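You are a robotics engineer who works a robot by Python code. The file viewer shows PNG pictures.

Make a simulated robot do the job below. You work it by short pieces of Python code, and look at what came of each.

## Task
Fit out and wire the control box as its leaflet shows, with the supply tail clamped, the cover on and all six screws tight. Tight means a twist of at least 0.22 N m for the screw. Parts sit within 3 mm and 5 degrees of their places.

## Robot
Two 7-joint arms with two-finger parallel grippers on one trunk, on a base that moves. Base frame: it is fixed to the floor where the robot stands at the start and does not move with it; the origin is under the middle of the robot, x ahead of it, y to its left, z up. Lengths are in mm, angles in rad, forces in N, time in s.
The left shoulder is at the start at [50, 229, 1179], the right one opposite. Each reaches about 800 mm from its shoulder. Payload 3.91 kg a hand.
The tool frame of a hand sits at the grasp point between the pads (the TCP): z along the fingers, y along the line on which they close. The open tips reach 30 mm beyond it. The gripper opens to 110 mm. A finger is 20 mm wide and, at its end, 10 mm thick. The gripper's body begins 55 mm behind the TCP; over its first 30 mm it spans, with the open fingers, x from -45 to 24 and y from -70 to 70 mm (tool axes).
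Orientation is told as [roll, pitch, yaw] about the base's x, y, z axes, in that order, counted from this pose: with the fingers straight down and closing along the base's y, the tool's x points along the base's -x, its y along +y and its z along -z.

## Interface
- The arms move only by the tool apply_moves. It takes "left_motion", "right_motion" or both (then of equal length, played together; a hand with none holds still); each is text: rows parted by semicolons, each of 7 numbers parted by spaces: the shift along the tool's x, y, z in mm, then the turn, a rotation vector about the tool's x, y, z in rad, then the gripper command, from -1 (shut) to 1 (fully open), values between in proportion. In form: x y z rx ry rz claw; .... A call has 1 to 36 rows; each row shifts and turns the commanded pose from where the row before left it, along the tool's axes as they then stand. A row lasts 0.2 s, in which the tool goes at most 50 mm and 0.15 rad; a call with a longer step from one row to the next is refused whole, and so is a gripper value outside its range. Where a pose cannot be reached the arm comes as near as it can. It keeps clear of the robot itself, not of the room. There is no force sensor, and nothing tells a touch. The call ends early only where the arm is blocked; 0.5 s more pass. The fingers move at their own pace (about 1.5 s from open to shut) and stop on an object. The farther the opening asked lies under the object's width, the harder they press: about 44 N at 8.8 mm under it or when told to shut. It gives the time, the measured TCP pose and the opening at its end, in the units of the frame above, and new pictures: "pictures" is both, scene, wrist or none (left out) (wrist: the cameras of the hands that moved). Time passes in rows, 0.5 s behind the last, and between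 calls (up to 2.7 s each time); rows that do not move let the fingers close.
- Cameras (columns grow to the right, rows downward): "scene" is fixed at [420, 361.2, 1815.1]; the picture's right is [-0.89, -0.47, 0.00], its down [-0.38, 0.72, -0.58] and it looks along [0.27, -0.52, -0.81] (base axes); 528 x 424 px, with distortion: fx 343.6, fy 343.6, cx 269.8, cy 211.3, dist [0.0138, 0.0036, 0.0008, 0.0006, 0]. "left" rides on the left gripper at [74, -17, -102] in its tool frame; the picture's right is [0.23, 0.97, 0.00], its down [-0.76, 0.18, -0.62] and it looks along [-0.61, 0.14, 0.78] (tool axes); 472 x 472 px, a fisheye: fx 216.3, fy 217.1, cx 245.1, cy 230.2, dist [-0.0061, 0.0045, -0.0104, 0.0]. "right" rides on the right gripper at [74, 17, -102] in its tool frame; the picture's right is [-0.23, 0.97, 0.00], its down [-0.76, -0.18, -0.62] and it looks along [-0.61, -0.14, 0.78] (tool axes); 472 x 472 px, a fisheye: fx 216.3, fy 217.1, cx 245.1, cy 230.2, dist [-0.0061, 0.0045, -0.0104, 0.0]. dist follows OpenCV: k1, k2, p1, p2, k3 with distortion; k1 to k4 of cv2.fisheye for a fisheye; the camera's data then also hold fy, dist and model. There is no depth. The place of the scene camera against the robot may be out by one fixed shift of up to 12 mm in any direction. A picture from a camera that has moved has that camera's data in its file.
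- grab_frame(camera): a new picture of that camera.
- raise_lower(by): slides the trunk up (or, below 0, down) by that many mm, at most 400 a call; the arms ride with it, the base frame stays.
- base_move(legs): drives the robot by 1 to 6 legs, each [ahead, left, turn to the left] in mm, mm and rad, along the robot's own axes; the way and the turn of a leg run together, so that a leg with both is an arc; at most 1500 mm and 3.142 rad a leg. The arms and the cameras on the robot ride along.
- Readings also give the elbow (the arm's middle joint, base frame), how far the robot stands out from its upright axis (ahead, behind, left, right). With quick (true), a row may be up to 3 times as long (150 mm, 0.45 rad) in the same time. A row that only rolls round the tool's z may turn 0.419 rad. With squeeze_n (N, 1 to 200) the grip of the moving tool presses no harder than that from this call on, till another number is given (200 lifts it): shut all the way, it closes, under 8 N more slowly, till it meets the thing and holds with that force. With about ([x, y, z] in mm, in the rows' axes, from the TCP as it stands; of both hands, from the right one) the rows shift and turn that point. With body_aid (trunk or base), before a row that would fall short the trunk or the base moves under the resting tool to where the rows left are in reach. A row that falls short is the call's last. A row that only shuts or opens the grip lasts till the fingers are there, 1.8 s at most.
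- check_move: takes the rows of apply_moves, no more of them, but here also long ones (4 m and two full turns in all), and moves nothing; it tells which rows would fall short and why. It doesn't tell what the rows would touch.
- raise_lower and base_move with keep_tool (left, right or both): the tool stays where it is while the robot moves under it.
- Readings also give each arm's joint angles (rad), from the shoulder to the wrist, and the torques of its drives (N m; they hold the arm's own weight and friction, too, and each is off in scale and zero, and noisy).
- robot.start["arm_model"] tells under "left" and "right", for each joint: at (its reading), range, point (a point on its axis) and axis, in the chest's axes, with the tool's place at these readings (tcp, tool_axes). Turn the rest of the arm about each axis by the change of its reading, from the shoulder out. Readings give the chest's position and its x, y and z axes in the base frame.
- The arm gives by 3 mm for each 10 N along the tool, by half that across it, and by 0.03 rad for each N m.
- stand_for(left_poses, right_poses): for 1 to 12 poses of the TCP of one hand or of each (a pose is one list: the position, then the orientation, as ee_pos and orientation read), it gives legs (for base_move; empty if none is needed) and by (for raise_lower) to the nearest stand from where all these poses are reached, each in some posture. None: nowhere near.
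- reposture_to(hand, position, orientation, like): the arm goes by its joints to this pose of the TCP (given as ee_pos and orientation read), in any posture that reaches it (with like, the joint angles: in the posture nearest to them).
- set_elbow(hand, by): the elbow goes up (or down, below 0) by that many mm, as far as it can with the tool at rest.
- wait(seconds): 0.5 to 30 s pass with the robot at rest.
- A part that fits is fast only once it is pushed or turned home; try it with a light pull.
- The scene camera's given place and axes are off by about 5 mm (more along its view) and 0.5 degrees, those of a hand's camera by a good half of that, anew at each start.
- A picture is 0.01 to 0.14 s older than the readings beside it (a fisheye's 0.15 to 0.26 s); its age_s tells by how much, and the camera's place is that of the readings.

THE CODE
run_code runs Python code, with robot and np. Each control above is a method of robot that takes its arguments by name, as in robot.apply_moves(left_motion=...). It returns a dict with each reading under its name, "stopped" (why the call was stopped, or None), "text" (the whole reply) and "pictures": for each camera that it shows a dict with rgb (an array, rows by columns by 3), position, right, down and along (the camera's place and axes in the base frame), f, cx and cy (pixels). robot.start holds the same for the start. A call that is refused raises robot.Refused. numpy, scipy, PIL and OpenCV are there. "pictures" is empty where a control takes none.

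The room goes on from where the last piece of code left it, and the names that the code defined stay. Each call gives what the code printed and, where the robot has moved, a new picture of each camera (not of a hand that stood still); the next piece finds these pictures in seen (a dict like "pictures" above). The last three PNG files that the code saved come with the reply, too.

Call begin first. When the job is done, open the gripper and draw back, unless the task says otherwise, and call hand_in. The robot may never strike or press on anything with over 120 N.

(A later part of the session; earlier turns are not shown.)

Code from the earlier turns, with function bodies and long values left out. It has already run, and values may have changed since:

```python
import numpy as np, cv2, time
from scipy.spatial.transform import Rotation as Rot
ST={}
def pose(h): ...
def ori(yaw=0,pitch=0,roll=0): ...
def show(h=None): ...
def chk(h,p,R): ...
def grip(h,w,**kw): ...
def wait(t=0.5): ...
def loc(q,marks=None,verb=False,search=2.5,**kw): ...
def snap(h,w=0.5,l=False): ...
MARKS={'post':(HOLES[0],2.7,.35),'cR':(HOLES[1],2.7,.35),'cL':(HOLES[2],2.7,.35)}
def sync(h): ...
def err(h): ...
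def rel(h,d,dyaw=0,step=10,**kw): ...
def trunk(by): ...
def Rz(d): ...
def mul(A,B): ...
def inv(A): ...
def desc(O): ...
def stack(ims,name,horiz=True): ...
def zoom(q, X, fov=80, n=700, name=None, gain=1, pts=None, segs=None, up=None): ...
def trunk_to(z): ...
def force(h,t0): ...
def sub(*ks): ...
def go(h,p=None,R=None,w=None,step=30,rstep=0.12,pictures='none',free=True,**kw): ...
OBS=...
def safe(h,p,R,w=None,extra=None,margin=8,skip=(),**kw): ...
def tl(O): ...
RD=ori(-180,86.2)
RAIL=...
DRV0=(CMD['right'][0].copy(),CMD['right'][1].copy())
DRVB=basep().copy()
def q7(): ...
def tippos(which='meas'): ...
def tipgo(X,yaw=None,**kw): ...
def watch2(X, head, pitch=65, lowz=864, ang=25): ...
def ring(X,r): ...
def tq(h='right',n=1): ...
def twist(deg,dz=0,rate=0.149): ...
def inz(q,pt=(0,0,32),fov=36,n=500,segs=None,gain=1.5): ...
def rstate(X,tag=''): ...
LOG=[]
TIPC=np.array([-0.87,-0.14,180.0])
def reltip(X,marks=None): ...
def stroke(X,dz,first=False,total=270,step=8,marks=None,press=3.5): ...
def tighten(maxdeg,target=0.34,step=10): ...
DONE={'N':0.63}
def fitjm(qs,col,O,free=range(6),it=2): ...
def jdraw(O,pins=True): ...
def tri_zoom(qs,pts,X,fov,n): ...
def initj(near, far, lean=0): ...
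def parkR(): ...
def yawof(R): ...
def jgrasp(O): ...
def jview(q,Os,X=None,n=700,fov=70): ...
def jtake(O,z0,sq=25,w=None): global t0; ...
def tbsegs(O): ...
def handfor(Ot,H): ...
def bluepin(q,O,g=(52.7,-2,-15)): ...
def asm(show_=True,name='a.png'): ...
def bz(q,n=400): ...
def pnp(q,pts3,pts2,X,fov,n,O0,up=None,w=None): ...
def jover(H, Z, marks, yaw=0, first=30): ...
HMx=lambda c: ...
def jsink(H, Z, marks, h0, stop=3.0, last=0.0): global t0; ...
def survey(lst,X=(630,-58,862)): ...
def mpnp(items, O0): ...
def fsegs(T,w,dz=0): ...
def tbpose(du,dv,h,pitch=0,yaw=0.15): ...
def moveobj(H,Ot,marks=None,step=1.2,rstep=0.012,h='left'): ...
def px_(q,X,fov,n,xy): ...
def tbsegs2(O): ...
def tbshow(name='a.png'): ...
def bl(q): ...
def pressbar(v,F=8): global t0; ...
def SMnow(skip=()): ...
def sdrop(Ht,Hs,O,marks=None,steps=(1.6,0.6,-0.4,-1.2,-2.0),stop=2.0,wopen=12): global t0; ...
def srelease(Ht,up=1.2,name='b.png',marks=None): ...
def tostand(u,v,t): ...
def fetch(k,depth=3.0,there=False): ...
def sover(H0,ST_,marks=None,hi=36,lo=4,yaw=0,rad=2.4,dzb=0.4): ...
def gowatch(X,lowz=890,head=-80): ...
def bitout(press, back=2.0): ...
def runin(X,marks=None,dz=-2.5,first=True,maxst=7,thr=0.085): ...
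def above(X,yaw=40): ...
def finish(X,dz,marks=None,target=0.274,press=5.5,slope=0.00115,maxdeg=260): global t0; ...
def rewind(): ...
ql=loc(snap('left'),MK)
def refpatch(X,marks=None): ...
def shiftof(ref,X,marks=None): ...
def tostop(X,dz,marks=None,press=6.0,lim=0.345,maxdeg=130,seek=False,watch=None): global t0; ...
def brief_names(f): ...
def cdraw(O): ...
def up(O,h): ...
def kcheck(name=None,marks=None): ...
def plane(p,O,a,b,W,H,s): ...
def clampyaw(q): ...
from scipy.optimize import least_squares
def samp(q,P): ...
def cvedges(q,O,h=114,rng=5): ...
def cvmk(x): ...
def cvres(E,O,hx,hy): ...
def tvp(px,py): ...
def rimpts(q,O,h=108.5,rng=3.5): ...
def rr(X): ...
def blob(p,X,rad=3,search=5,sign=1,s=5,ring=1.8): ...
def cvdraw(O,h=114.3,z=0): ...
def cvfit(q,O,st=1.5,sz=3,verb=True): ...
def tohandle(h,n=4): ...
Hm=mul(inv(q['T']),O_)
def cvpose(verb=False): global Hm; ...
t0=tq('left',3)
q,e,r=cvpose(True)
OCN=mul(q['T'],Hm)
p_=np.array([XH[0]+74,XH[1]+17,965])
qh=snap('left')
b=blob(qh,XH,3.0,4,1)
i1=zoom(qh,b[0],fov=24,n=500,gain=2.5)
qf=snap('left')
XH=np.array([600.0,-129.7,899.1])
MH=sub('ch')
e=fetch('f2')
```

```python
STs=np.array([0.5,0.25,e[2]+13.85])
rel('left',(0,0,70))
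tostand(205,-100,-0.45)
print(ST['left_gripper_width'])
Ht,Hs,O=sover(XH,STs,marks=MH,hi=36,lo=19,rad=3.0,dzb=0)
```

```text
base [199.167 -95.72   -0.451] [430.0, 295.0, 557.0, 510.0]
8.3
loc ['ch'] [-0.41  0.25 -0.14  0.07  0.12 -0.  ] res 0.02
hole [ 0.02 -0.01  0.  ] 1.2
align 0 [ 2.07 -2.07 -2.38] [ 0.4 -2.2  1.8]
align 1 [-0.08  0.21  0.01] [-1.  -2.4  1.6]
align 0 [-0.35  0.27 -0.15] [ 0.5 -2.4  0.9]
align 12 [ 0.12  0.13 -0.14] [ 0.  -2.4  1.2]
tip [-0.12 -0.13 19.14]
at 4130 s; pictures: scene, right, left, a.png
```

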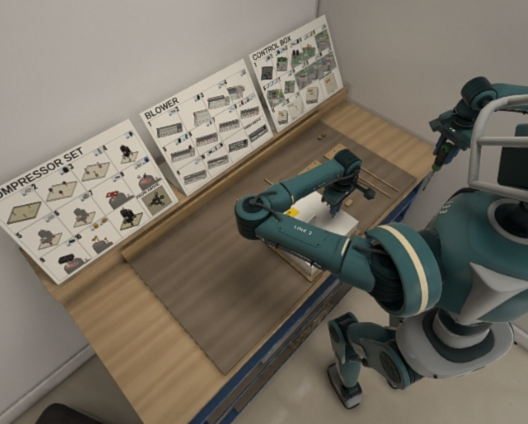

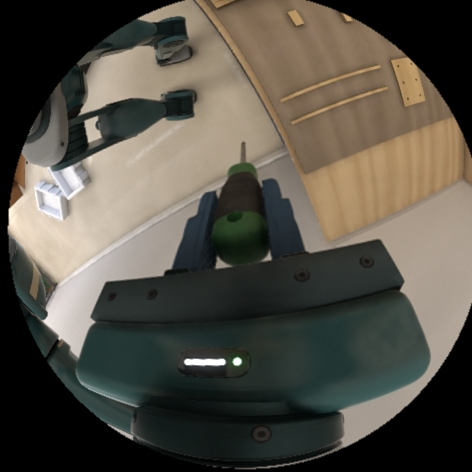

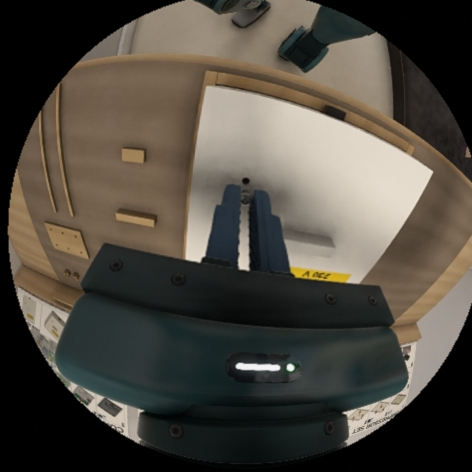

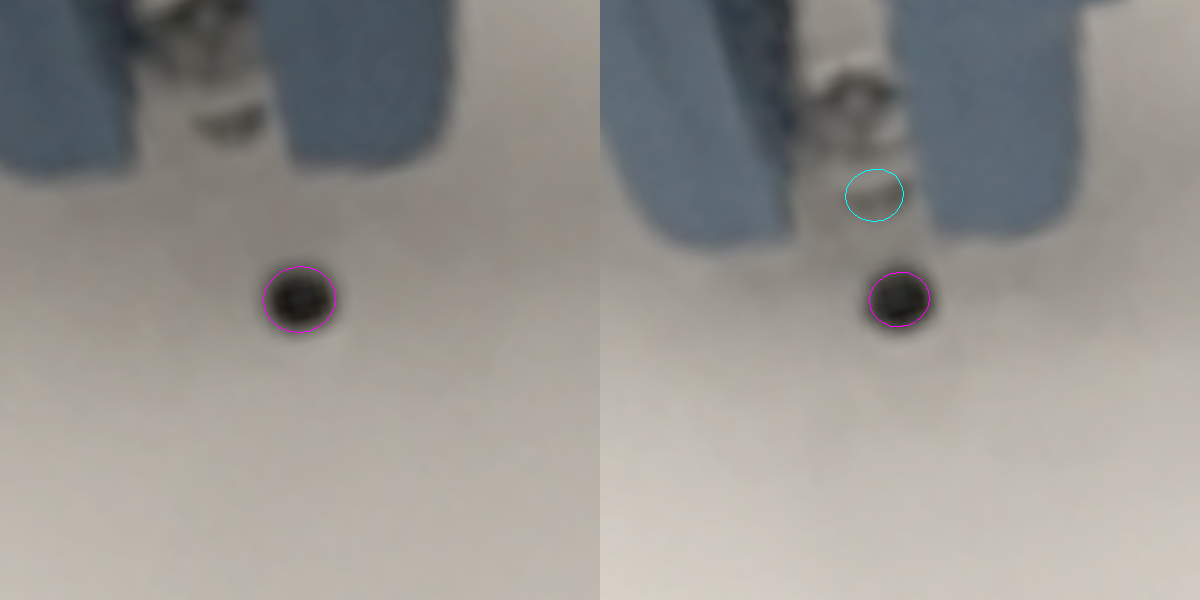

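```python
qT=loc(snap('left'),MH,verb=True)
TREF=[qT]
CM={'c1':(OCN[0]+OCN[1]@[-114,-114,0],-7,0.7),'c2':(OCN[0]+OCN[1]@[-114,114,0],-7,0.7)}
q=loc(snap('left'),CM,verb=True); print((mul(q['T'],Hs)[0]-Ht).round(2))
trunk(-9); O[0][2]-=9
q=loc(snap('left'),CM,verb=True); print((mul(q['T'],Hs)[0]-Ht).round(2))
P,ims=sdrop(Ht,Hs,O,CM,steps=(1.2,0,-1.2,-2.4,-3.5,-4.6))
stack(ims,'a.png')
```

```text
loc ['ch'] [-0.63  0.62 -0.19  0.12  0.12  0.  ] res 0.03
loc ['c1', 'c2'] [-0.57  0.61 -0.19  0.07  0.06  0.17] res 0.03
[-0.18 -0.16 19.22]
loc ['c1', 'c2'] [-0.18  0.13 -0.2  -0.08 -0.02  0.02] res 0.01
[-0.07 -0.5  10.69]
1.2 [-0.08 -0.71  1.58] [-0.2 -0.3 -0.6]
0 [-0.14 -0.7   0.43] [ 0.  -0.1 -0.9]
-1.2 [-0.09 -0.68 -0.89] [-0.2 -0.3 -0. ]
-2.4 [-0.06 -0.6  -1.83] [ 0.2 -0.2 -0.3]
-3.5 [-0.28 -0.48 -3.18] [-0.1  0.1 -0.4]
-4.6 [-0.38 -0.09 -4.41] [-0.5  0.9 -1.6]
at 4141 s; pictures: scene, right, left, a.png
```

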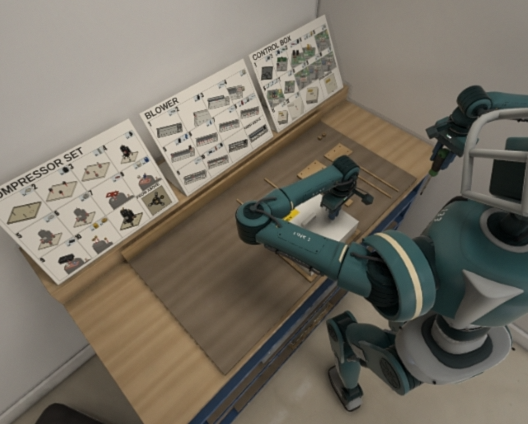

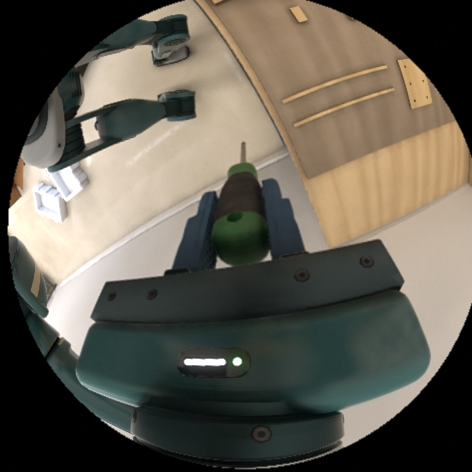

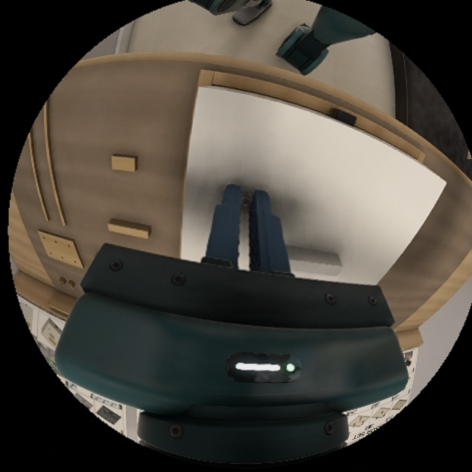

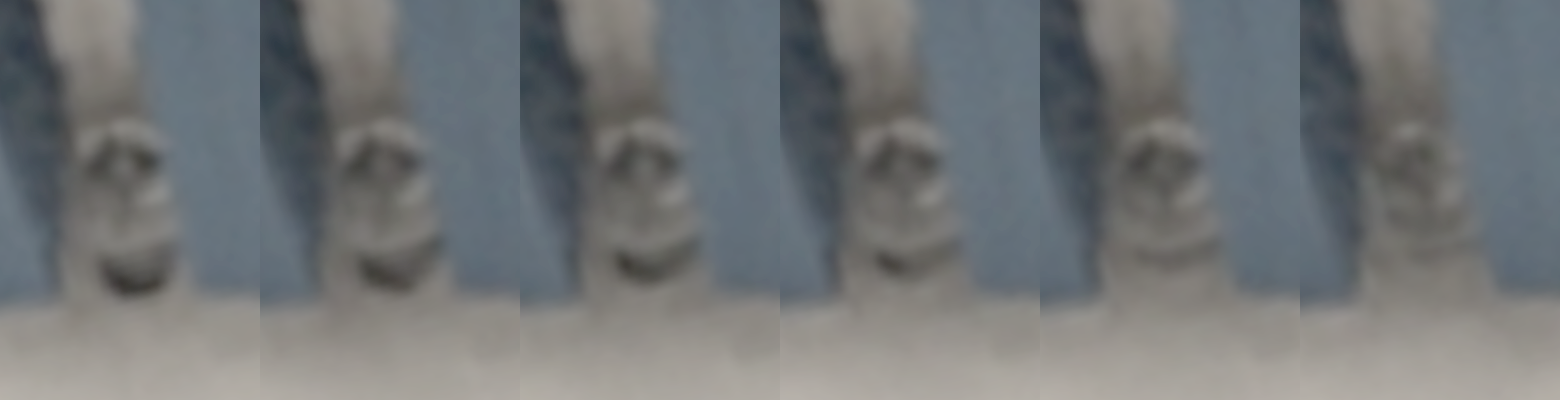

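```python
grip('left',14); wait(0.5)
i0=inz(snap('left'),fov=40,n=500,gain=1.5)
trunk(12); trunk(28)
q=loc(snap('left'),CM,verb=True)
i1=zoom(q,XH,fov=40,n=500,gain=1.0,segs=[ring(XH+[0,0,7],4.15),ring(XH,3.0)])
sync('left')
safe('left',(610,-100,1000),ori(20),w=100)
safe('left',(600,-60,975),ori(90,0),w=100)
qs2=snap('left')
i2=zoom(qs2,XH,fov=40,n=500,gain=1.0,segs=[ring(XH+[0,0,7],4.15)])
stack([i0,i1,i2],'a.png')
```

```text
loc ['c1', 'c2'] [-0.5   1.18  0.32  0.51  0.22  0.22] res 0.06
at 4149 s; pictures: scene, right, left, a.png
```

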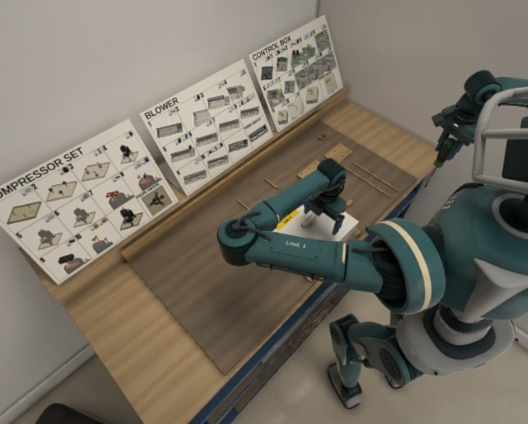

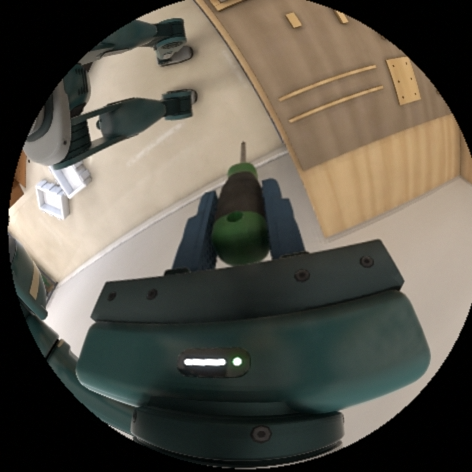

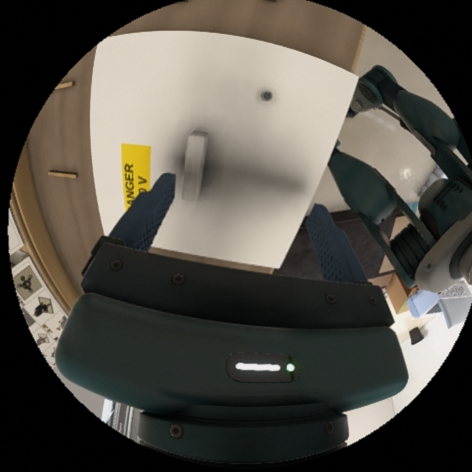

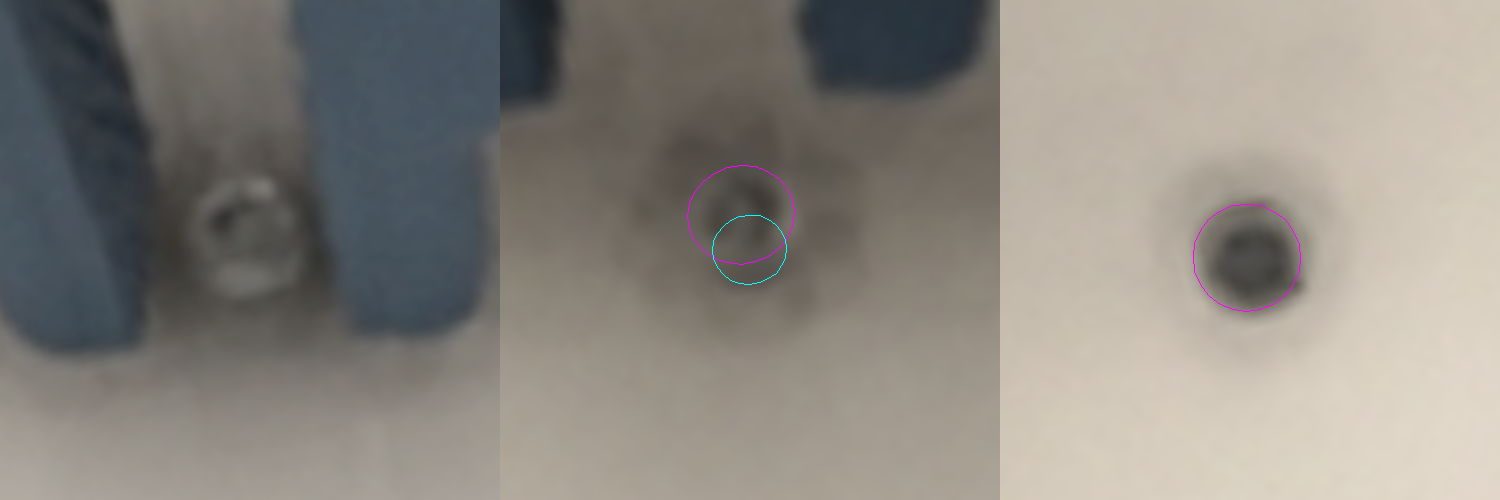

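```python
def cvfit2(q,O,st=1.5,sz=2,sy=6):
    x=np.zeros(6)
    def mk(x): return (O[0]+O[1]@x[:3],O[1]@Rot.from_rotvec(x[3:]*1e-3).as_matrix())
    for it in range(2):
        O_=mk(x); cl=O_[1].T@(q['position']-O_[0])
        E=[e for e in cvedges(q,O_,h=114.5,rng=5 if it==0 else 3.5) if cl@e[0]<115.5]
        if it: 
            r=cvres(E,O_,114.49,114.49); E=[e for e,a in zip(E,r) if abs(a)<1.2]
        def res(x): return (cvres(E,mk(x),114.49,114.49)/0.8).tolist()+[x[0]/5,x[1]/5,x[2]/sz,x[3]/st,x[4]/st,x[5]/sy]
        s=least_squares(res,x,loss='cauchy'); x=s.x
    cnt=[sum(tuple(e[0][:2])==n for e in E) for n in ((1,0),(-1,0),(0,1),(0,-1))]
    return mk(x),x,cnt,float(np.std(s.fun[:-6])*0.8) if E else 9
if 'loc0' not in globals(): loc0=loc
def loc(q,marks=None,verb=False,search=2.5,**kw):
    if marks is not CVM: return loc0(q,marks,verb,search,**kw)
    O_,x,cnt,rms=cvfit2(q,OCN)
    if verb: print('cover loc',x.round(2),cnt,round(rms,2))
    if cnt[0]+cnt[1]<6 or cnt[2]+cnt[3]<6: print('cover loc failed',cnt); return q
    G=mul(OCN,inv(O_)); q=dict(q)
    q['position']=G[0]+G[1]@q['position']
    for k in ('right','down','along'): q[k]=G[1]@q[k]
    q['T']=mul(G,q['T']); q['loc']=(x,np.zeros(2)); return q
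CVM={'cover':None}
OCN=(np.array([OCN[0][0]+0.3,OCN[0][1]-0.3,899.1]),Rz(np.degrees(np.arctan2(OCN[1][1,0],OCN[1][0,0]))))
qq=loc(qs2,CVM,verb=True)
b=blob(qq,XH+[0,0,7],3.6,3,1); print(b, OCN[0]+OCN[1]@[-44.72,-69.61,0])
XS=np.array([b[0][0],b[0][1],906.1])
safe('left',(640,-30,1030),ori(0),w=100)
tostand(203,-60,0)
show()
```

```text
cover loc [ 0.1  -0.15  0.57  0.37  0.26 -2.21] [33, 33, 19, 30] 0.16
(array([ 599.693, -130.107,  906.1  ]), array([266.673,  95.575]), 0.5802015066146851) [ 599.95  -129.708  899.1  ]
base [203.475 -62.246  -0.002] [425.0, 295.0, 559.0, 509.0]
left [ 581.2  190.9 1064.6] rpy [0.  0.  0.2] w 99.7 q [ 1.61  1.09 -1.41  2.11 -1.45  1.73 -2.11] el [ 412.  433. 1202.]
right [ 558.6 -227.  1121.7] rpy [  0.   -0.1 -79.6] w 31.3 q [ 1.83  0.84 -1.44  2.13 -1.26  1.74 -0.43] el [ 467. -509. 1255.]
at 4156 s; pictures: scene, right, left
```

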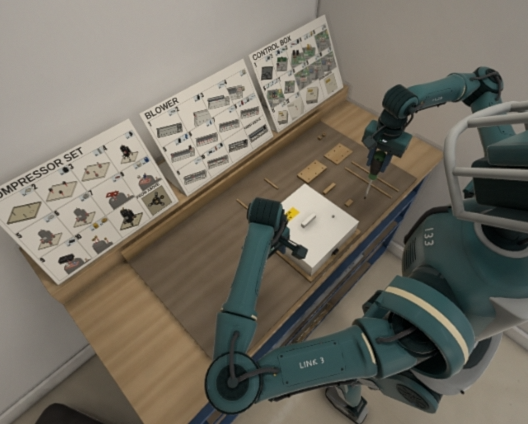

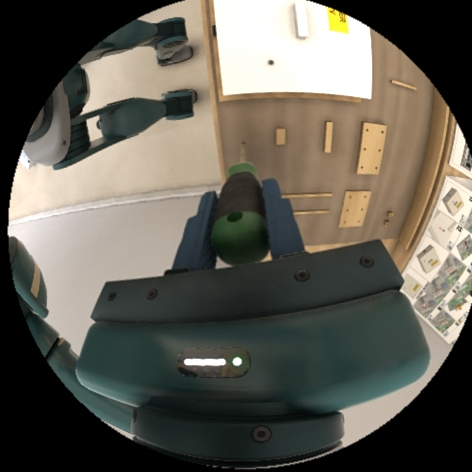

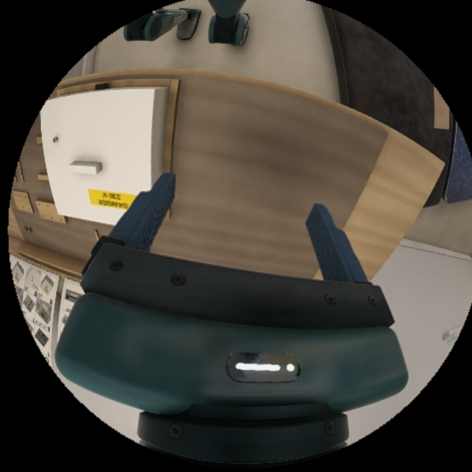

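```python
XS=np.array([599.75,-130.0,906.1])
gowatch(XS,lowz=926)
sync('right')
above(XS)
show()
for i in range(4):
    q=snap('right'); q2_=loc(q,CVM,verb=True)
    b=blob(q2_,XS,3.6,3,1)
    print('q7',round(q7(),2),'tip',(q2_['T'][0]+q2_['T'][1]@TIPC-XS).round(2),'kin',(tippos()-XS).round(2),'head',(b[0]-XS).round(2)[:2],round(b[2],2))
    if i<3: twist(90)
twist(-270)
ql=loc(snap('left'),CVM,verb=True)
zoom(ql,XS,fov=40,n=600,gain=1.0,up=(0,0,1),segs=[ring(XS,4.15),ring(XS-[0,0,4],4.15),ring(XS-[0,0,7],3)],name='a.png')
```

```text
Traceback (most recent call last):
  File "code323", line 2, in <module>
    gowatch(XS,lowz=926)
    ~~~~~~~^^^^^^^^^^^^^
  File "code227", line 11, in gowatch
    safe('left',pw,Rw)
    ~~~~^^^^^^^^^^^^^^
Halt: too close (7.0, 'handle')
at 4161 s; pictures: scene, left
```

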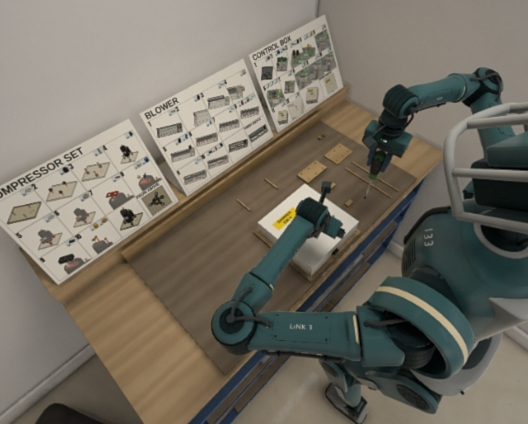

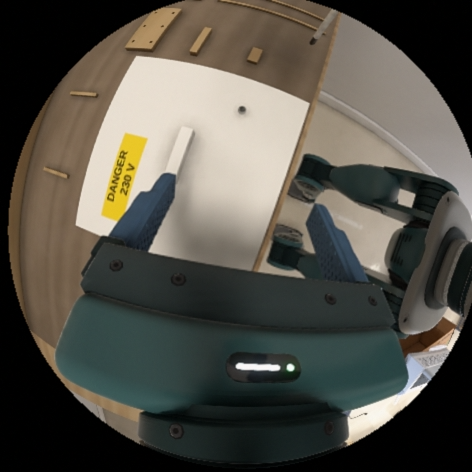

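```python
pw,Rw=watch2(XS,-80,pitch=58,lowz=931,ang=20)
print(pw)
safe('left',pw,Rw)
ql=snap('left'); print(ql['position'])
sync('right')
above(XS)
show()
for i in range(4):
    q=snap('right'); q2_=loc(q,CVM,verb=True)
    b=blob(q2_,XS,3.6,3,1)
    print('q7',round(q7(),2),'tip',(q2_['T'][0]+q2_['T'][1]@TIPC-XS).round(2),'kin',(tippos()-XS).round(2),'head',(b[0]-XS).round(2)[:2],round(b[2],2))
    if i<3: twist(90)
twist(-270)
ql=loc(snap('left'),CVM,verb=True)
zoom(ql,XS,fov=40,n=600,gain=1.0,up=(0,0,1),segs=[ring(XS,4.15),ring(XS-[0,0,4],4.15),ring(XS-[0,0,7],3)],name='a.png')
```

```text
[568.687 -51.732 955.378]
[ 578.386   -3.809 1074.734]
left [570.1 -52.1 955.9] rpy [-0.2 57.6 99.6] w 99.7 q [ 1.01  0.85 -1.44  2.15 -1.84  0.53 -0.24] el [ 441.  391. 1081.]
right [ 597.6 -129.7 1092.5] rpy [-0.1 -0.2 39.9] w 31.3 q [ 1.71  0.5  -1.45  1.9  -1.39  1.7  -2.42] el [ 533. -420. 1239.]
cover loc [ 1.1  -0.13  0.41  0.01 -0.02 -4.47] [1, 0, 2, 37] 0.11
cover loc failed [1, 0, 2, 37]
q7 -2.42 tip [-0.58  0.89  6.48] kin [-0.16  0.13  6.61] head [ 0.62 -0.04] 0.36
cover loc [ 1.49 -0.19  0.3   0.11 -0.06 -1.85] [31, 28, 19, 24] 0.15
q7 -0.87 tip [2.43 1.67 5.62] kin [3.18 1.2  6.2 ] head [-0.07  0.11] 0.65
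cover loc [-0.08 -0.53  0.78 -0.28  0.03 -1.41] [26, 20, 18, 32] 0.18
q7 0.67 tip [ 1.12 -1.04  8.02] kin [0.65 0.04 8.7 ] head [ 0.06 -0.42] 0.5
cover loc [ 0.5   1.2   0.69  0.08 -0.08 -1.57] [31, 5, 3, 0] 0.18
cover loc failed [31, 5, 3, 0]
q7 2.19 tip [-0.16 -0.88  7.89] kin [0.39 0.08 7.7 ] head [0.3  0.72] 0.42
cover loc [ 0.78 -0.79  0.64  0.34  0.32 -0.51] [37, 22, 12, 35] 0.19
at 4186 s; pictures: scene, right, left, a.png
```

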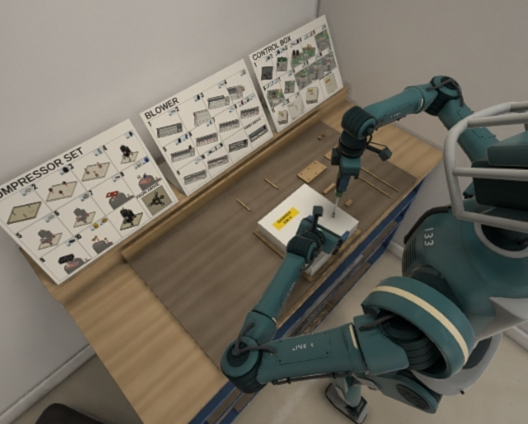

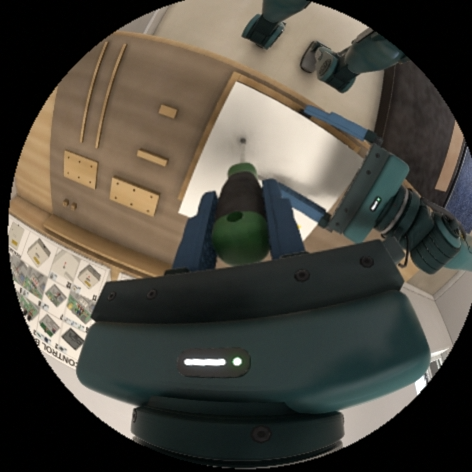

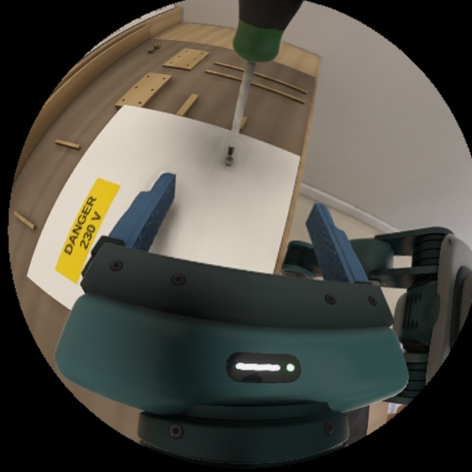

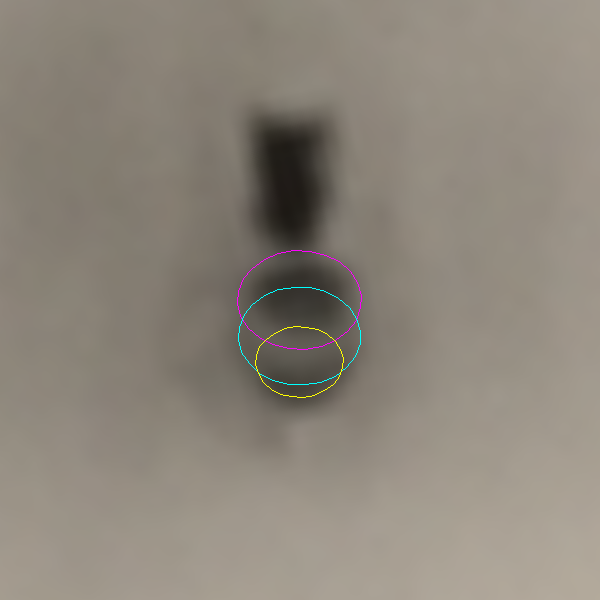

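```python
def cvfit2(q,O,st=1.5,sz=2,sy=6):
    x=np.zeros(6)
    def mk(x): return (O[0]+O[1]@x[:3],O[1]@Rot.from_rotvec(x[3:]*1e-3).as_matrix())
    for it in range(2):
        O_=mk(x); cl=O_[1].T@(q['position']-O_[0])
        E=[e for e in cvedges(q,O_,h=114.5,rng=5 if it==0 else 4) if cl@e[0]<114.3+9]
        cor=lambda E:np.array([max(0,cl@e[0]-114.3)*56/(cl[2]+56)*0.8 for e in E])
        if it and E: 
            r=cvres(E,O_,114.49,114.49)-cor(E); E=[e for e,a in zip(E,r) if abs(a)<1.2]
        cr=cor(E)
        def res(x): return ((cvres(E,mk(x),114.49,114.49)-cr)/0.8).tolist()+[x[0]/5,x[1]/5,x[2]/sz,x[3]/st,x[4]/st,x[5]/sy]
        s=least_squares(res,x,loss='cauchy'); x=s.x
    cnt=[sum(tuple(e[0][:2])==n for e in E) for n in ((1,0),(-1,0),(0,1),(0,-1))]
    return mk(x),x,cnt,float(np.std(s.fun[:-6])*0.8) if E else 9
print(robot.start['arm_model']['right'].keys() if hasattr(robot.start['arm_model']['right'],'keys') else '')
for i in range(3):
    q=snap('right'); q2_=loc(q,CVM,verb=True); b=blob(q2_,XS,3.6,3,1)
    print(q['position'].round(1),'q7',round(q7(),2),'tip',(q2_['T'][0]+q2_['T'][1]@TIPC-XS).round(2),'kin',(tippos()-XS).round(2),'head',(b[0]-XS).round(2)[:2],round(b[2],2))
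    if i<2: twist(-6)
twist(18)
q=snap('right'); q2_=loc(q,CVM,verb=True); b=blob(q2_,XS,3.6,3,1)
print(q['position'].round(1),'q7',round(q7(),2),'tip',(q2_['T'][0]+q2_['T'][1]@TIPC-XS).round(2),'kin',(tippos()-XS).round(2),'head',(b[0]-XS).round(2)[:2],round(b[2],2))
```

```text
dict_keys(['at', 'range', 'point', 'axis', 'slides', 'tcp', 'tool_axes'])
cover loc [ 0.49 -0.23  1.35 -0.06 -0.01 -2.96] [1, 36, 3, 37] 0.25
[ 529.  -162.7 1197.6] q7 -2.43 tip [-0.41  0.27  7.01] kin [-0.28 -1.66  8.4 ] head [-0.03  0.3 ] 0.45
cover loc [ 0.   -0.4   0.83  0.04  0.02 -2.88] [1, 37, 5, 37] 0.23
[ 532.5 -170.  1196.9] q7 -2.53 tip [-0.27  0.22  6.73] kin [-0.11 -1.49  7.9 ] head [-0.08  0.38] 0.43
cover loc [-0.13 -0.25  1.17 -0.02 -0.05 -1.09] [2, 36, 0, 37] 0.17
[ 537.  -176.7 1197.2] q7 -2.63 tip [-0.3  -0.01  6.74] kin [-0.23 -1.49  8.2 ] head [-0.    0.04] 0.42
cover loc [ 0.66 -0.24  1.97  0.03 -0.23 -1.25] [0, 36, 8, 37] 0.27
[ 525.7 -155.9 1198.1] q7 -2.32 tip [-0.78 -0.54  6.91] kin [-0.25 -2.15  9.1 ] head [-0.68  0.3 ] 0.45
at 4190 s; pictures: scene, right
```

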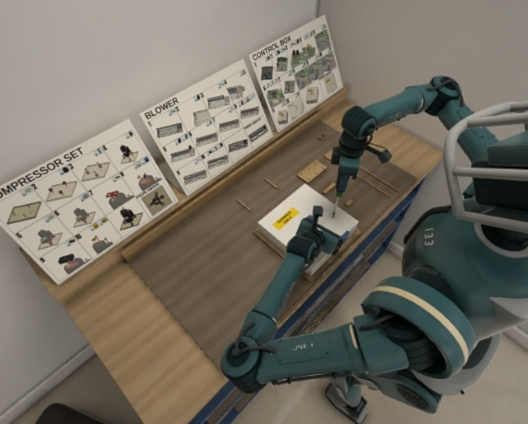

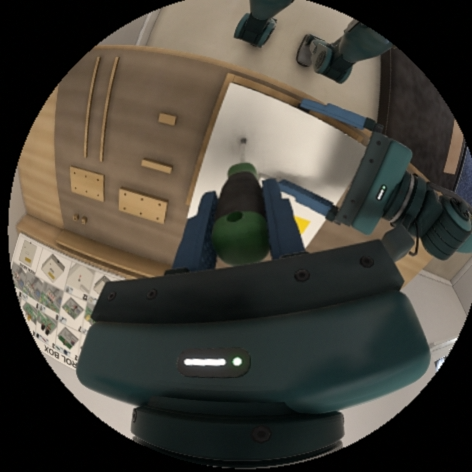

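```python
MK=CVM
twist(-5); sync('right')
tipgo(XS+[0,0,4],None,step=3,free=False)
print(reltip(XS,CVM),q7())
res=runin(XS,CVM,dz=-2.5,maxst=3)
print(res,q7())
ql=loc(snap('left'),CVM,verb=True)
zoom(ql,XS,fov=40,n=600,gain=1.0,up=(0,0,1),segs=[ring(XS,4.15),ring(XS-[0,0,4],4.15),ring(XS-[0,0,7],3)],name='a.png')
```

```text
[-1.119  2.562  1.035] -2.402
cover loc failed [32, 5, 0, 0]
stroke 0 in [-0.5 -0.5 -1.2] F 10.9 t7 [ 0.04 -0.01  0.04  0.02  0.04  0.07 -0.02  0.03  0.05] end [ 0.8  0.3 -2.3] out [np.float64(-0.6), np.float64(-0.3), np.float64(-0.3), np.float64(-0.8), np.float64(-0.6)]
cover loc failed [33, 10, 1, 0]
stroke 1 in [-0.4 -0.4 -2.6] F 6.6 t7 [ 0.03  0.04  0.04  0.02  0.03  0.05 -0.04  0.02  0.04] end [ 0.1 -1.3 -2.5] out [np.float64(-1.2), np.float64(-0.2), np.float64(0.9), np.float64(-1.4), np.float64(-1.6)]
stroke 2 in [-0.4 -0.5 -3.3] F 6.6 t7 [ 0.06  0.04  0.04 -0.04  0.04  0.03  0.07  0.06  0.05] end [ 0.8 -0.7 -3.8] out [np.float64(-0.9), np.float64(-0.5), np.float64(-0.3), np.float64(-0.3), np.float64(-0.5)]
(810, np.float64(-3.688257959079965), 0) -2.513
cover loc [ 0.13 -0.78 -0.35  0.65  0.74 -0.83] [37, 22, 12, 33] 0.18
at 4276 s; pictures: scene, right, a.png
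```

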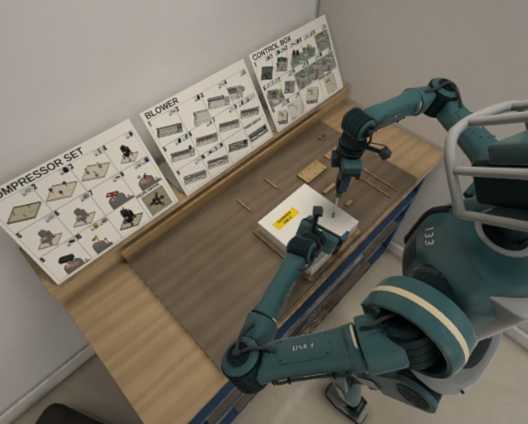

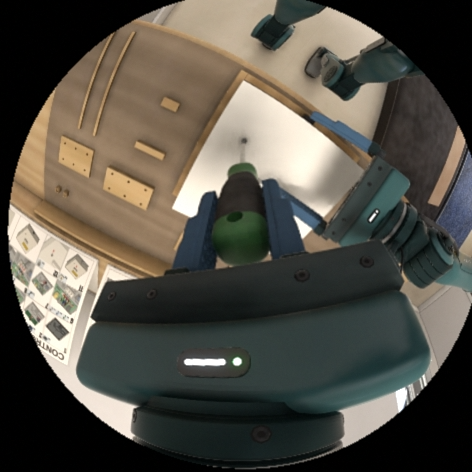

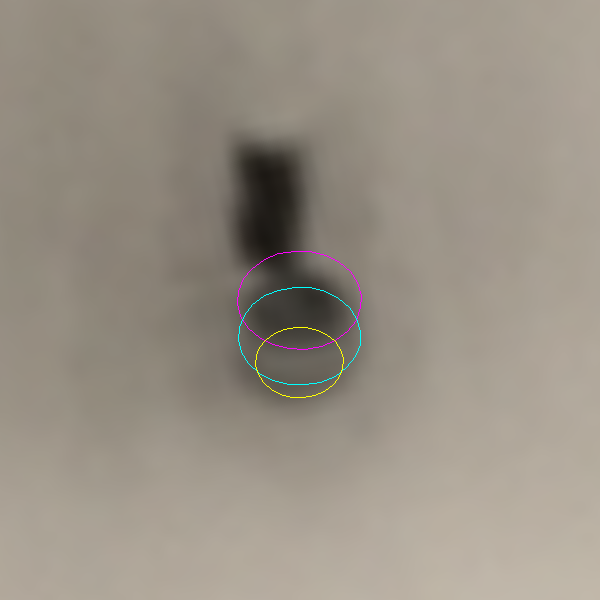

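```python
res=runin(XS,CVM,dz=res[1],maxst=4)
print(res,q7()); show('right')
print(reltip(XS,CVM))
ql=loc(snap('left'),CVM,verb=True)
zoom(ql,XS,fov=40,n=600,gain=1.0,up=(0,0,1),segs=[ring(XS-[0,0,3],4.15),ring(XS-[0,0,7],4.15)],name='a.png')
```

```text
cover loc failed [36, 11, 4, 0]
stroke 0 in [-0.4 -0.4 -3.8] F 6.6 t7 [ 0.01  0.05  0.05  0.04  0.04  0.04  0.03  0.06 -0.04] end [ 0.6 -0.5 -3.8] out [np.float64(-1.5), np.float64(-1.0), np.float64(-1.3), np.float64(-1.9), np.float64(-0.8)]
cover loc failed [36, 10, 3, 0]
stroke 1 in [-0.2 -0.6 -4.9] F 7.1 t7 [0.05 0.   0.04 0.01 0.02 0.01 0.03 0.02 0.  ] end [ 0.1  0.  -4.8] out [np.float64(0.5), np.float64(0.2), np.float64(0.2), np.float64(-1.0), np.float64(-0.7)]
bit sticks [np.float64(-2.1), np.float64(-5.6), np.float64(-7.2)]
Traceback (most recent call last):
  File "code327", line 1, in <module>
    res=runin(XS,CVM,dz=res[1],maxst=4)
  File "code228", line 19, in runin
    lg=bitout(3.8)
  File "code228", line 7, in bitout
    print('bit sticks',log); trunk(-d); raise Halt('bit sticks')
                                        ^^^^^^^^^^^^^^^^^^^^^^^^
Halt: bit sticks
at 4351 s; pictures: scene, right, left
```

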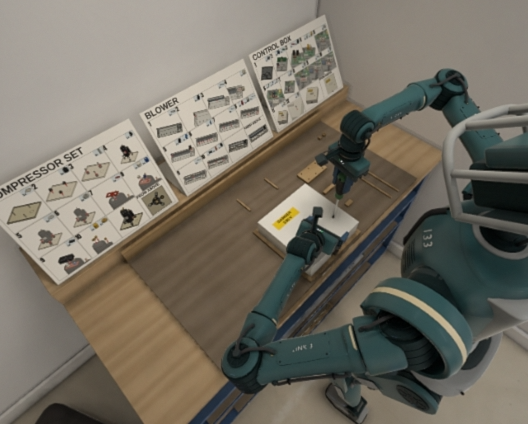

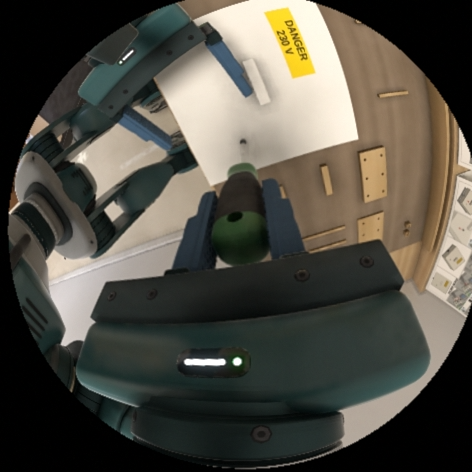

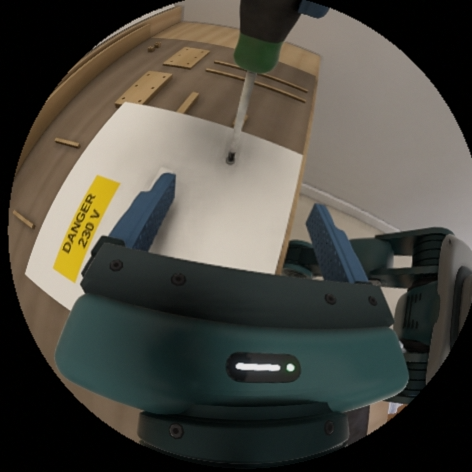

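```python
print(np.round(LOG,3),q7(),np.round(force('right',t0),1) if False else '')
print('t7',tq(n=4).round(2),'err',err('right').round(1))
print(reltip(XS,CVM),tippos()-XS)
ql=loc(snap('left'),CVM,verb=True)
zoom(ql,XS,fov=40,n=600,gain=1.0,up=(0,0,1),segs=[ring(XS-[0,0,3],4.15),ring(XS-[0,0,7],4.15)],name='a.png')
print(t0.round(2))
```

```text
[0.027 0.017 0.027 0.067 0.994] -0.033 
t7 [13.9   0.95  7.57 -2.37 -0.38  0.16  0.71] err [-0.3  3.9 -5.1  6.6  6.2  5.6]
[ 0.259  0.809 -4.913] [-1.348  2.208 -4.995]
cover loc [ 0.34 -0.46  0.64 -0.42 -0.08 -7.25] [37, 22, 12, 35] 0.18
[11.7  -0.1   5.89 -0.52 -0.03  0.04  0.01]
at 4353 s; pictures: scene, a.png
```

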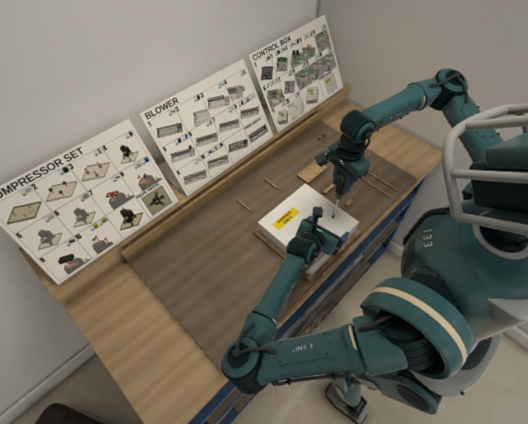

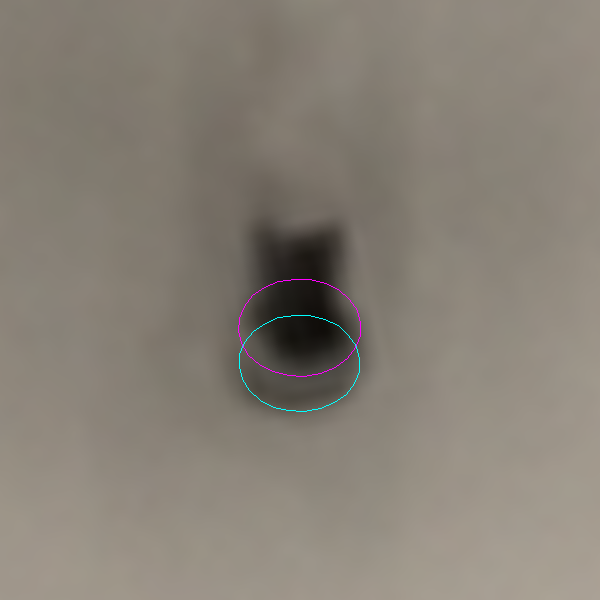

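```python
trunk(-2.0)
A=[]
for i in range(14):
    twist(-0.8); t=tq(n=2)[6]-t0[6]; A.append((round(np.degrees(q7()),1),round(float(t),2)))
    if t<0.06: break
print(A)
print(force('right',t0).round(1),reltip(XS,CVM),err('right').round(1))
ql=loc(snap('left'),CVM,verb=True)
```

```text
[(np.float64(-2.4), 0.45), (np.float64(-2.6), 0.29), (np.float64(-3.3), 0.07), (np.float64(-4.0), 0.01)]
[-2.7  2.1  0.8] [ 0.028  0.791 -4.721] [ -1.    1.5  -3.2   6.9   1.4 -11.3]
cover loc [-0.07 -1.31  0.65  0.22  0.29 -9.46] [37, 22, 11, 35] 0.18
at 4358 s; pictures: scene
```

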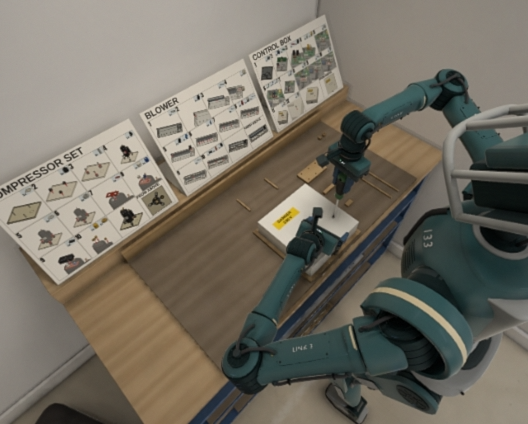

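```python
trunk(-3.5)
print(force('right',t0).round(1),reltip(XS,CVM))
A=[]
for st in [1.5]*10+[5]*9:
    twist(-st,rate=0.09); t=tq(n=2)[6]-t0[6]; A.append((np.degrees(q7()),t))
    if t<-0.7: break
print(np.array(A).T.round(2))
print(force('right',t0).round(1),reltip(XS,CVM))
ql=loc(snap('left'),CVM,verb=True)
```

```text
[-3.5  1.5  6.5] [ 0.043  0.721 -5.006]
[[ -5.39  -6.82  -8.08  -9.63 -11.52 -12.89 -14.21 -15.41 -16.39 -17.99 -22.4  -27.9  -33.   -37.87 -43.2  -48.01 -52.83 -57.7  -62.91]
 [ -0.07  -0.05  -0.05  -0.07  -0.06  -0.05  -0.07  -0.2   -0.46  -0.45  -0.44  -0.35  -0.24  -0.1   -0.03  -0.04  -0.03  -0.03  -0.03]]
[-1.6 -0.4  8.9] [-0.157  0.358 -5.196]
cover loc [ 1.13 -1.14  0.78  0.2   0.33 -6.5 ] [36, 22, 12, 35] 0.16
at 4379 s; pictures: scene, right, left
```

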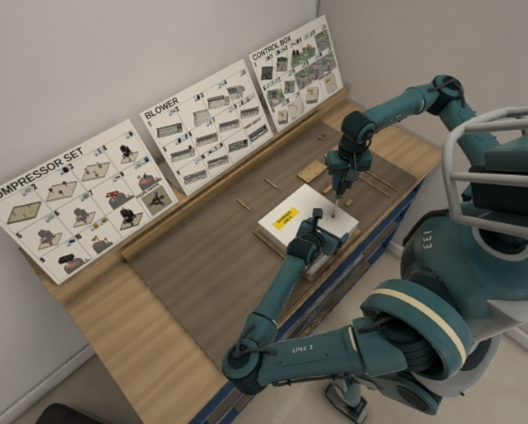

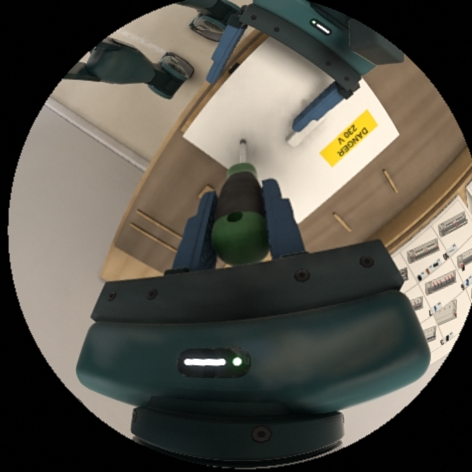

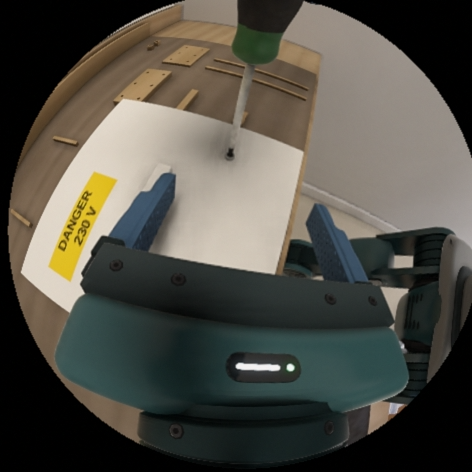

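```python
A=[]; t=0
for i in range(80):
    a=np.degrees(q7())
    st=5 if (a<-38 and t<0.1) else (1.5 if t<0.3 else 0.8)
    twist(st,rate=0.09); t=tq(n=2)[6]-t0[6]; A.append((np.degrees(q7()),t))
    if t>0.58 or a>10: break
print(np.array(A).T.round(2))
print(force('right',t0).round(1),reltip(XS,CVM))
ql=loc(snap('left'),CVM,verb=True)
```

```text
[[-58.21 -53.57 -48.47 -43.37 -38.79 -33.58 -32.03 -30.48 -28.99 -27.9  -26.7  -25.32 -23.72 -22.4  -20.8  -19.71 -18.39 -16.62 -15.3  -14.61 -13.12 -11.97
  -11.29 -10.43 -10.03  -9.    -8.19  -7.51  -6.7   -5.79  -4.93  -4.18  -3.32  -2.52  -2.12  -1.38]
 [  0.02   0.02   0.01   0.01   0.05   0.05   0.05   0.05   0.07   0.1    0.12   0.13   0.15   0.19   0.23   0.23   0.25   0.28   0.33   0.3    0.35   0.36
    0.39   0.39   0.41   0.4    0.44   0.43   0.44   0.43   0.43   0.44   0.43   0.44   0.51   0.79]]
[-2.2 -0.2  7. ] [ 0.195  0.517 -5.003]
cover loc [ 1.11 -1.09  0.82  0.1   0.15 -7.99] [36, 22, 12, 36] 0.16
at 4414 s; pictures: scene, right
```

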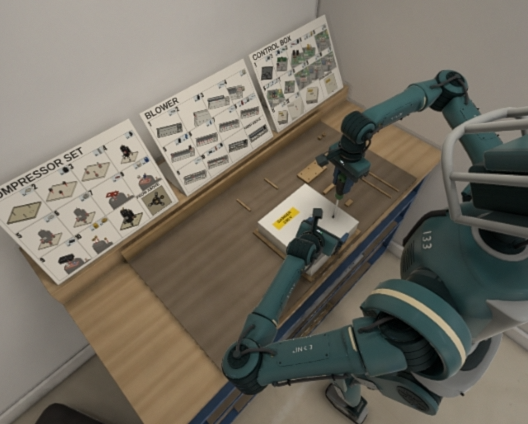

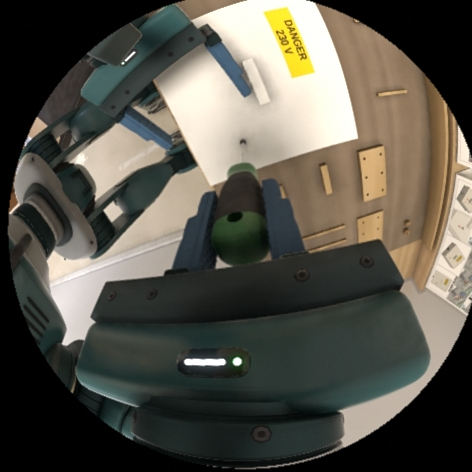

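```python
DONE['cover']=0.44
A=[]
for i in range(8):
    twist(-0.8); t=tq(n=2)[6]-t0[6]; A.append((round(np.degrees(q7()),1),round(float(t),2)))
    if t<0.06: break
twist(-2.5); print(A,np.degrees(q7()),tq(n=3)[6]-t0[6])
lg=[]
for d in (2.0,1.5,1.0,1.0,1.0,1.2,2.3):
    trunk(d); f=force('right',t0); lg.append(f.round(1).tolist())
    if f[2]<-6.5: trunk(-d); print('sticks'); break
print(lg, reltip(XS,CVM))
ql=loc(snap('left'),CVM,verb=True)
zoom(ql,XS,fov=40,n=600,gain=1.0,up=(0,0,1),segs=[ring(XS-[0,0,3],4.15),ring(XS-[0,0,7],4.15)],name='a.png')
```

```text
[(np.float64(-1.8), 0.58), (np.float64(-2.3), 0.38), (np.float64(-2.7), 0.25), (np.float64(-3.3), 0.1), (np.float64(-4.2), -0.01)] -6.41712730546522 -0.04666666666666667
[[-0.1, 0.1, 0.5], [-0.6, -0.0, -0.4], [-0.4, 0.1, -0.7], [-0.6, 0.3, -0.7], [-0.3, 0.4, -1.0], [-0.6, -0.0, -0.4], [-0.3, -0.1, -0.4]] [-0.164  0.745  2.695]
cover loc [-0.01 -0.42  1.26  0.55  0.19 -8.84] [37, 22, 12, 33] 0.18
at 4426 s; pictures: scene, right, left, a.png
```

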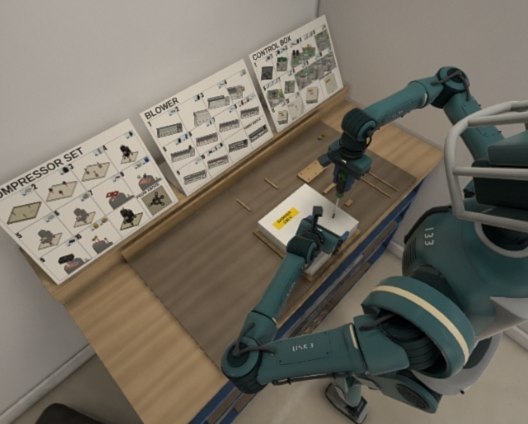

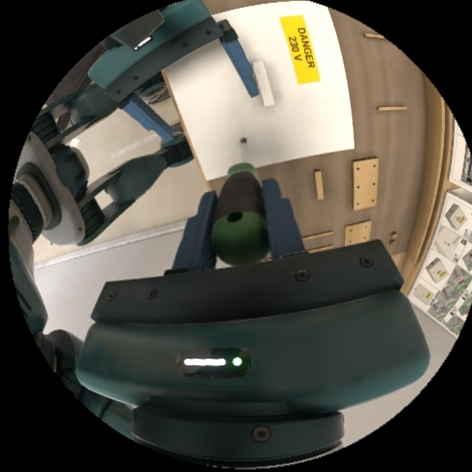

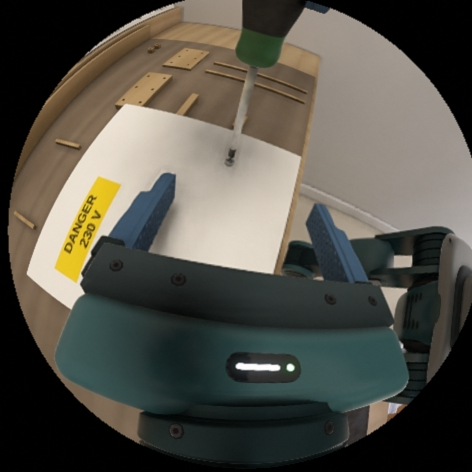

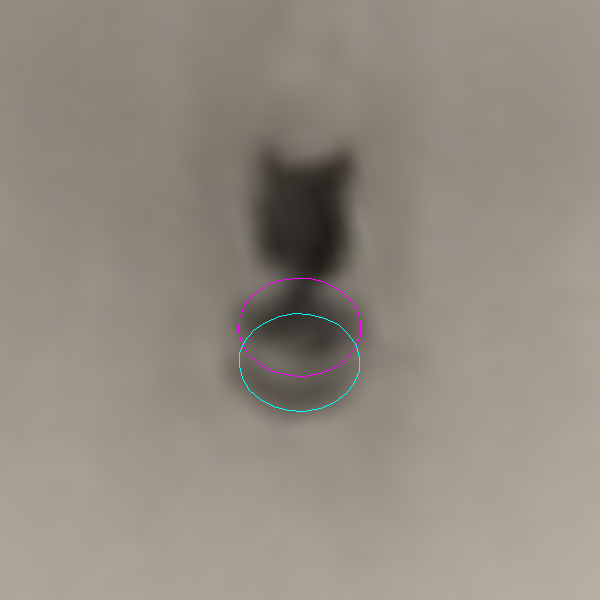

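```python
sync('right')
rel('right',(0,0,10),step=4); rel('right',(0,0,35),step=12)
go('right',*parkR())
sync('left')
p,R=pose('left')
safe('left',p+[0,30,50],ori(100,30))
safe('left',(645,-40,1010),ori(90),w=105)
q=snap('left'); O_,x,cnt,rms=cvfit2(q,OCN,st=20,sz=3,sy=20); print(desc(O_),cnt,rms)
safe('left',(680,-45,1030),ori(0),w=105)
q=snap('left'); O_,x,cnt,rms=cvfit2(q,OCN,st=20,sz=3,sy=20); print(desc(O_),cnt,rms)
zoom(q,(645,-60,899),fov=330,n=800,name='a.png')
show()
print(DRVB, desc(DRV0), desc((np.zeros(3),RD)))
for s in RAIL: print(np.round(s,1).tolist())
```

```text
[644.02 -59.57 898.55   0.     0.16  -0.31] [32, 28, 27, 36] 0.17217731467629527
[645.42 -59.97 899.13  -0.11  -0.03  -0.41] [27, 22, 37, 35] 0.17098363748245674
left [ 679.4  -45.9 1030.4] rpy [-0.2  0.  -0. ] w 104.6 q [ 1.58  0.26 -1.51  1.48 -1.56  1.63 -1.92] el [ 557.  229. 1201.]
right [ 552.  -232.  1126.9] rpy [ -0.4  -0.3 -80.2] w 31.3 q [ 1.9   0.86 -1.51  2.14 -1.22  1.72 -0.43] el [ 460. -512. 1269.]
[ 34.27  -91.709   0.001] [ 551.36 -410.75  851.63  179.42  -86.23    0.55] [  0.    0.    0.  180.  -86.2   0. ]
[[524.4, -385.5, 838.0], [731.0, -385.5, 838.0], [731.0, -391.7, 838.0], [524.4, -391.7, 838.0], [524.4, -385.5, 838.0]]
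[[524.4, -429.7, 838.0], [731.0, -429.7, 838.0], [731.0, -435.7, 838.0], [524.4, -435.7, 838.0], [524.4, -429.7, 838.0]]
at 4437 s; pictures: scene, right, left, a.png
```

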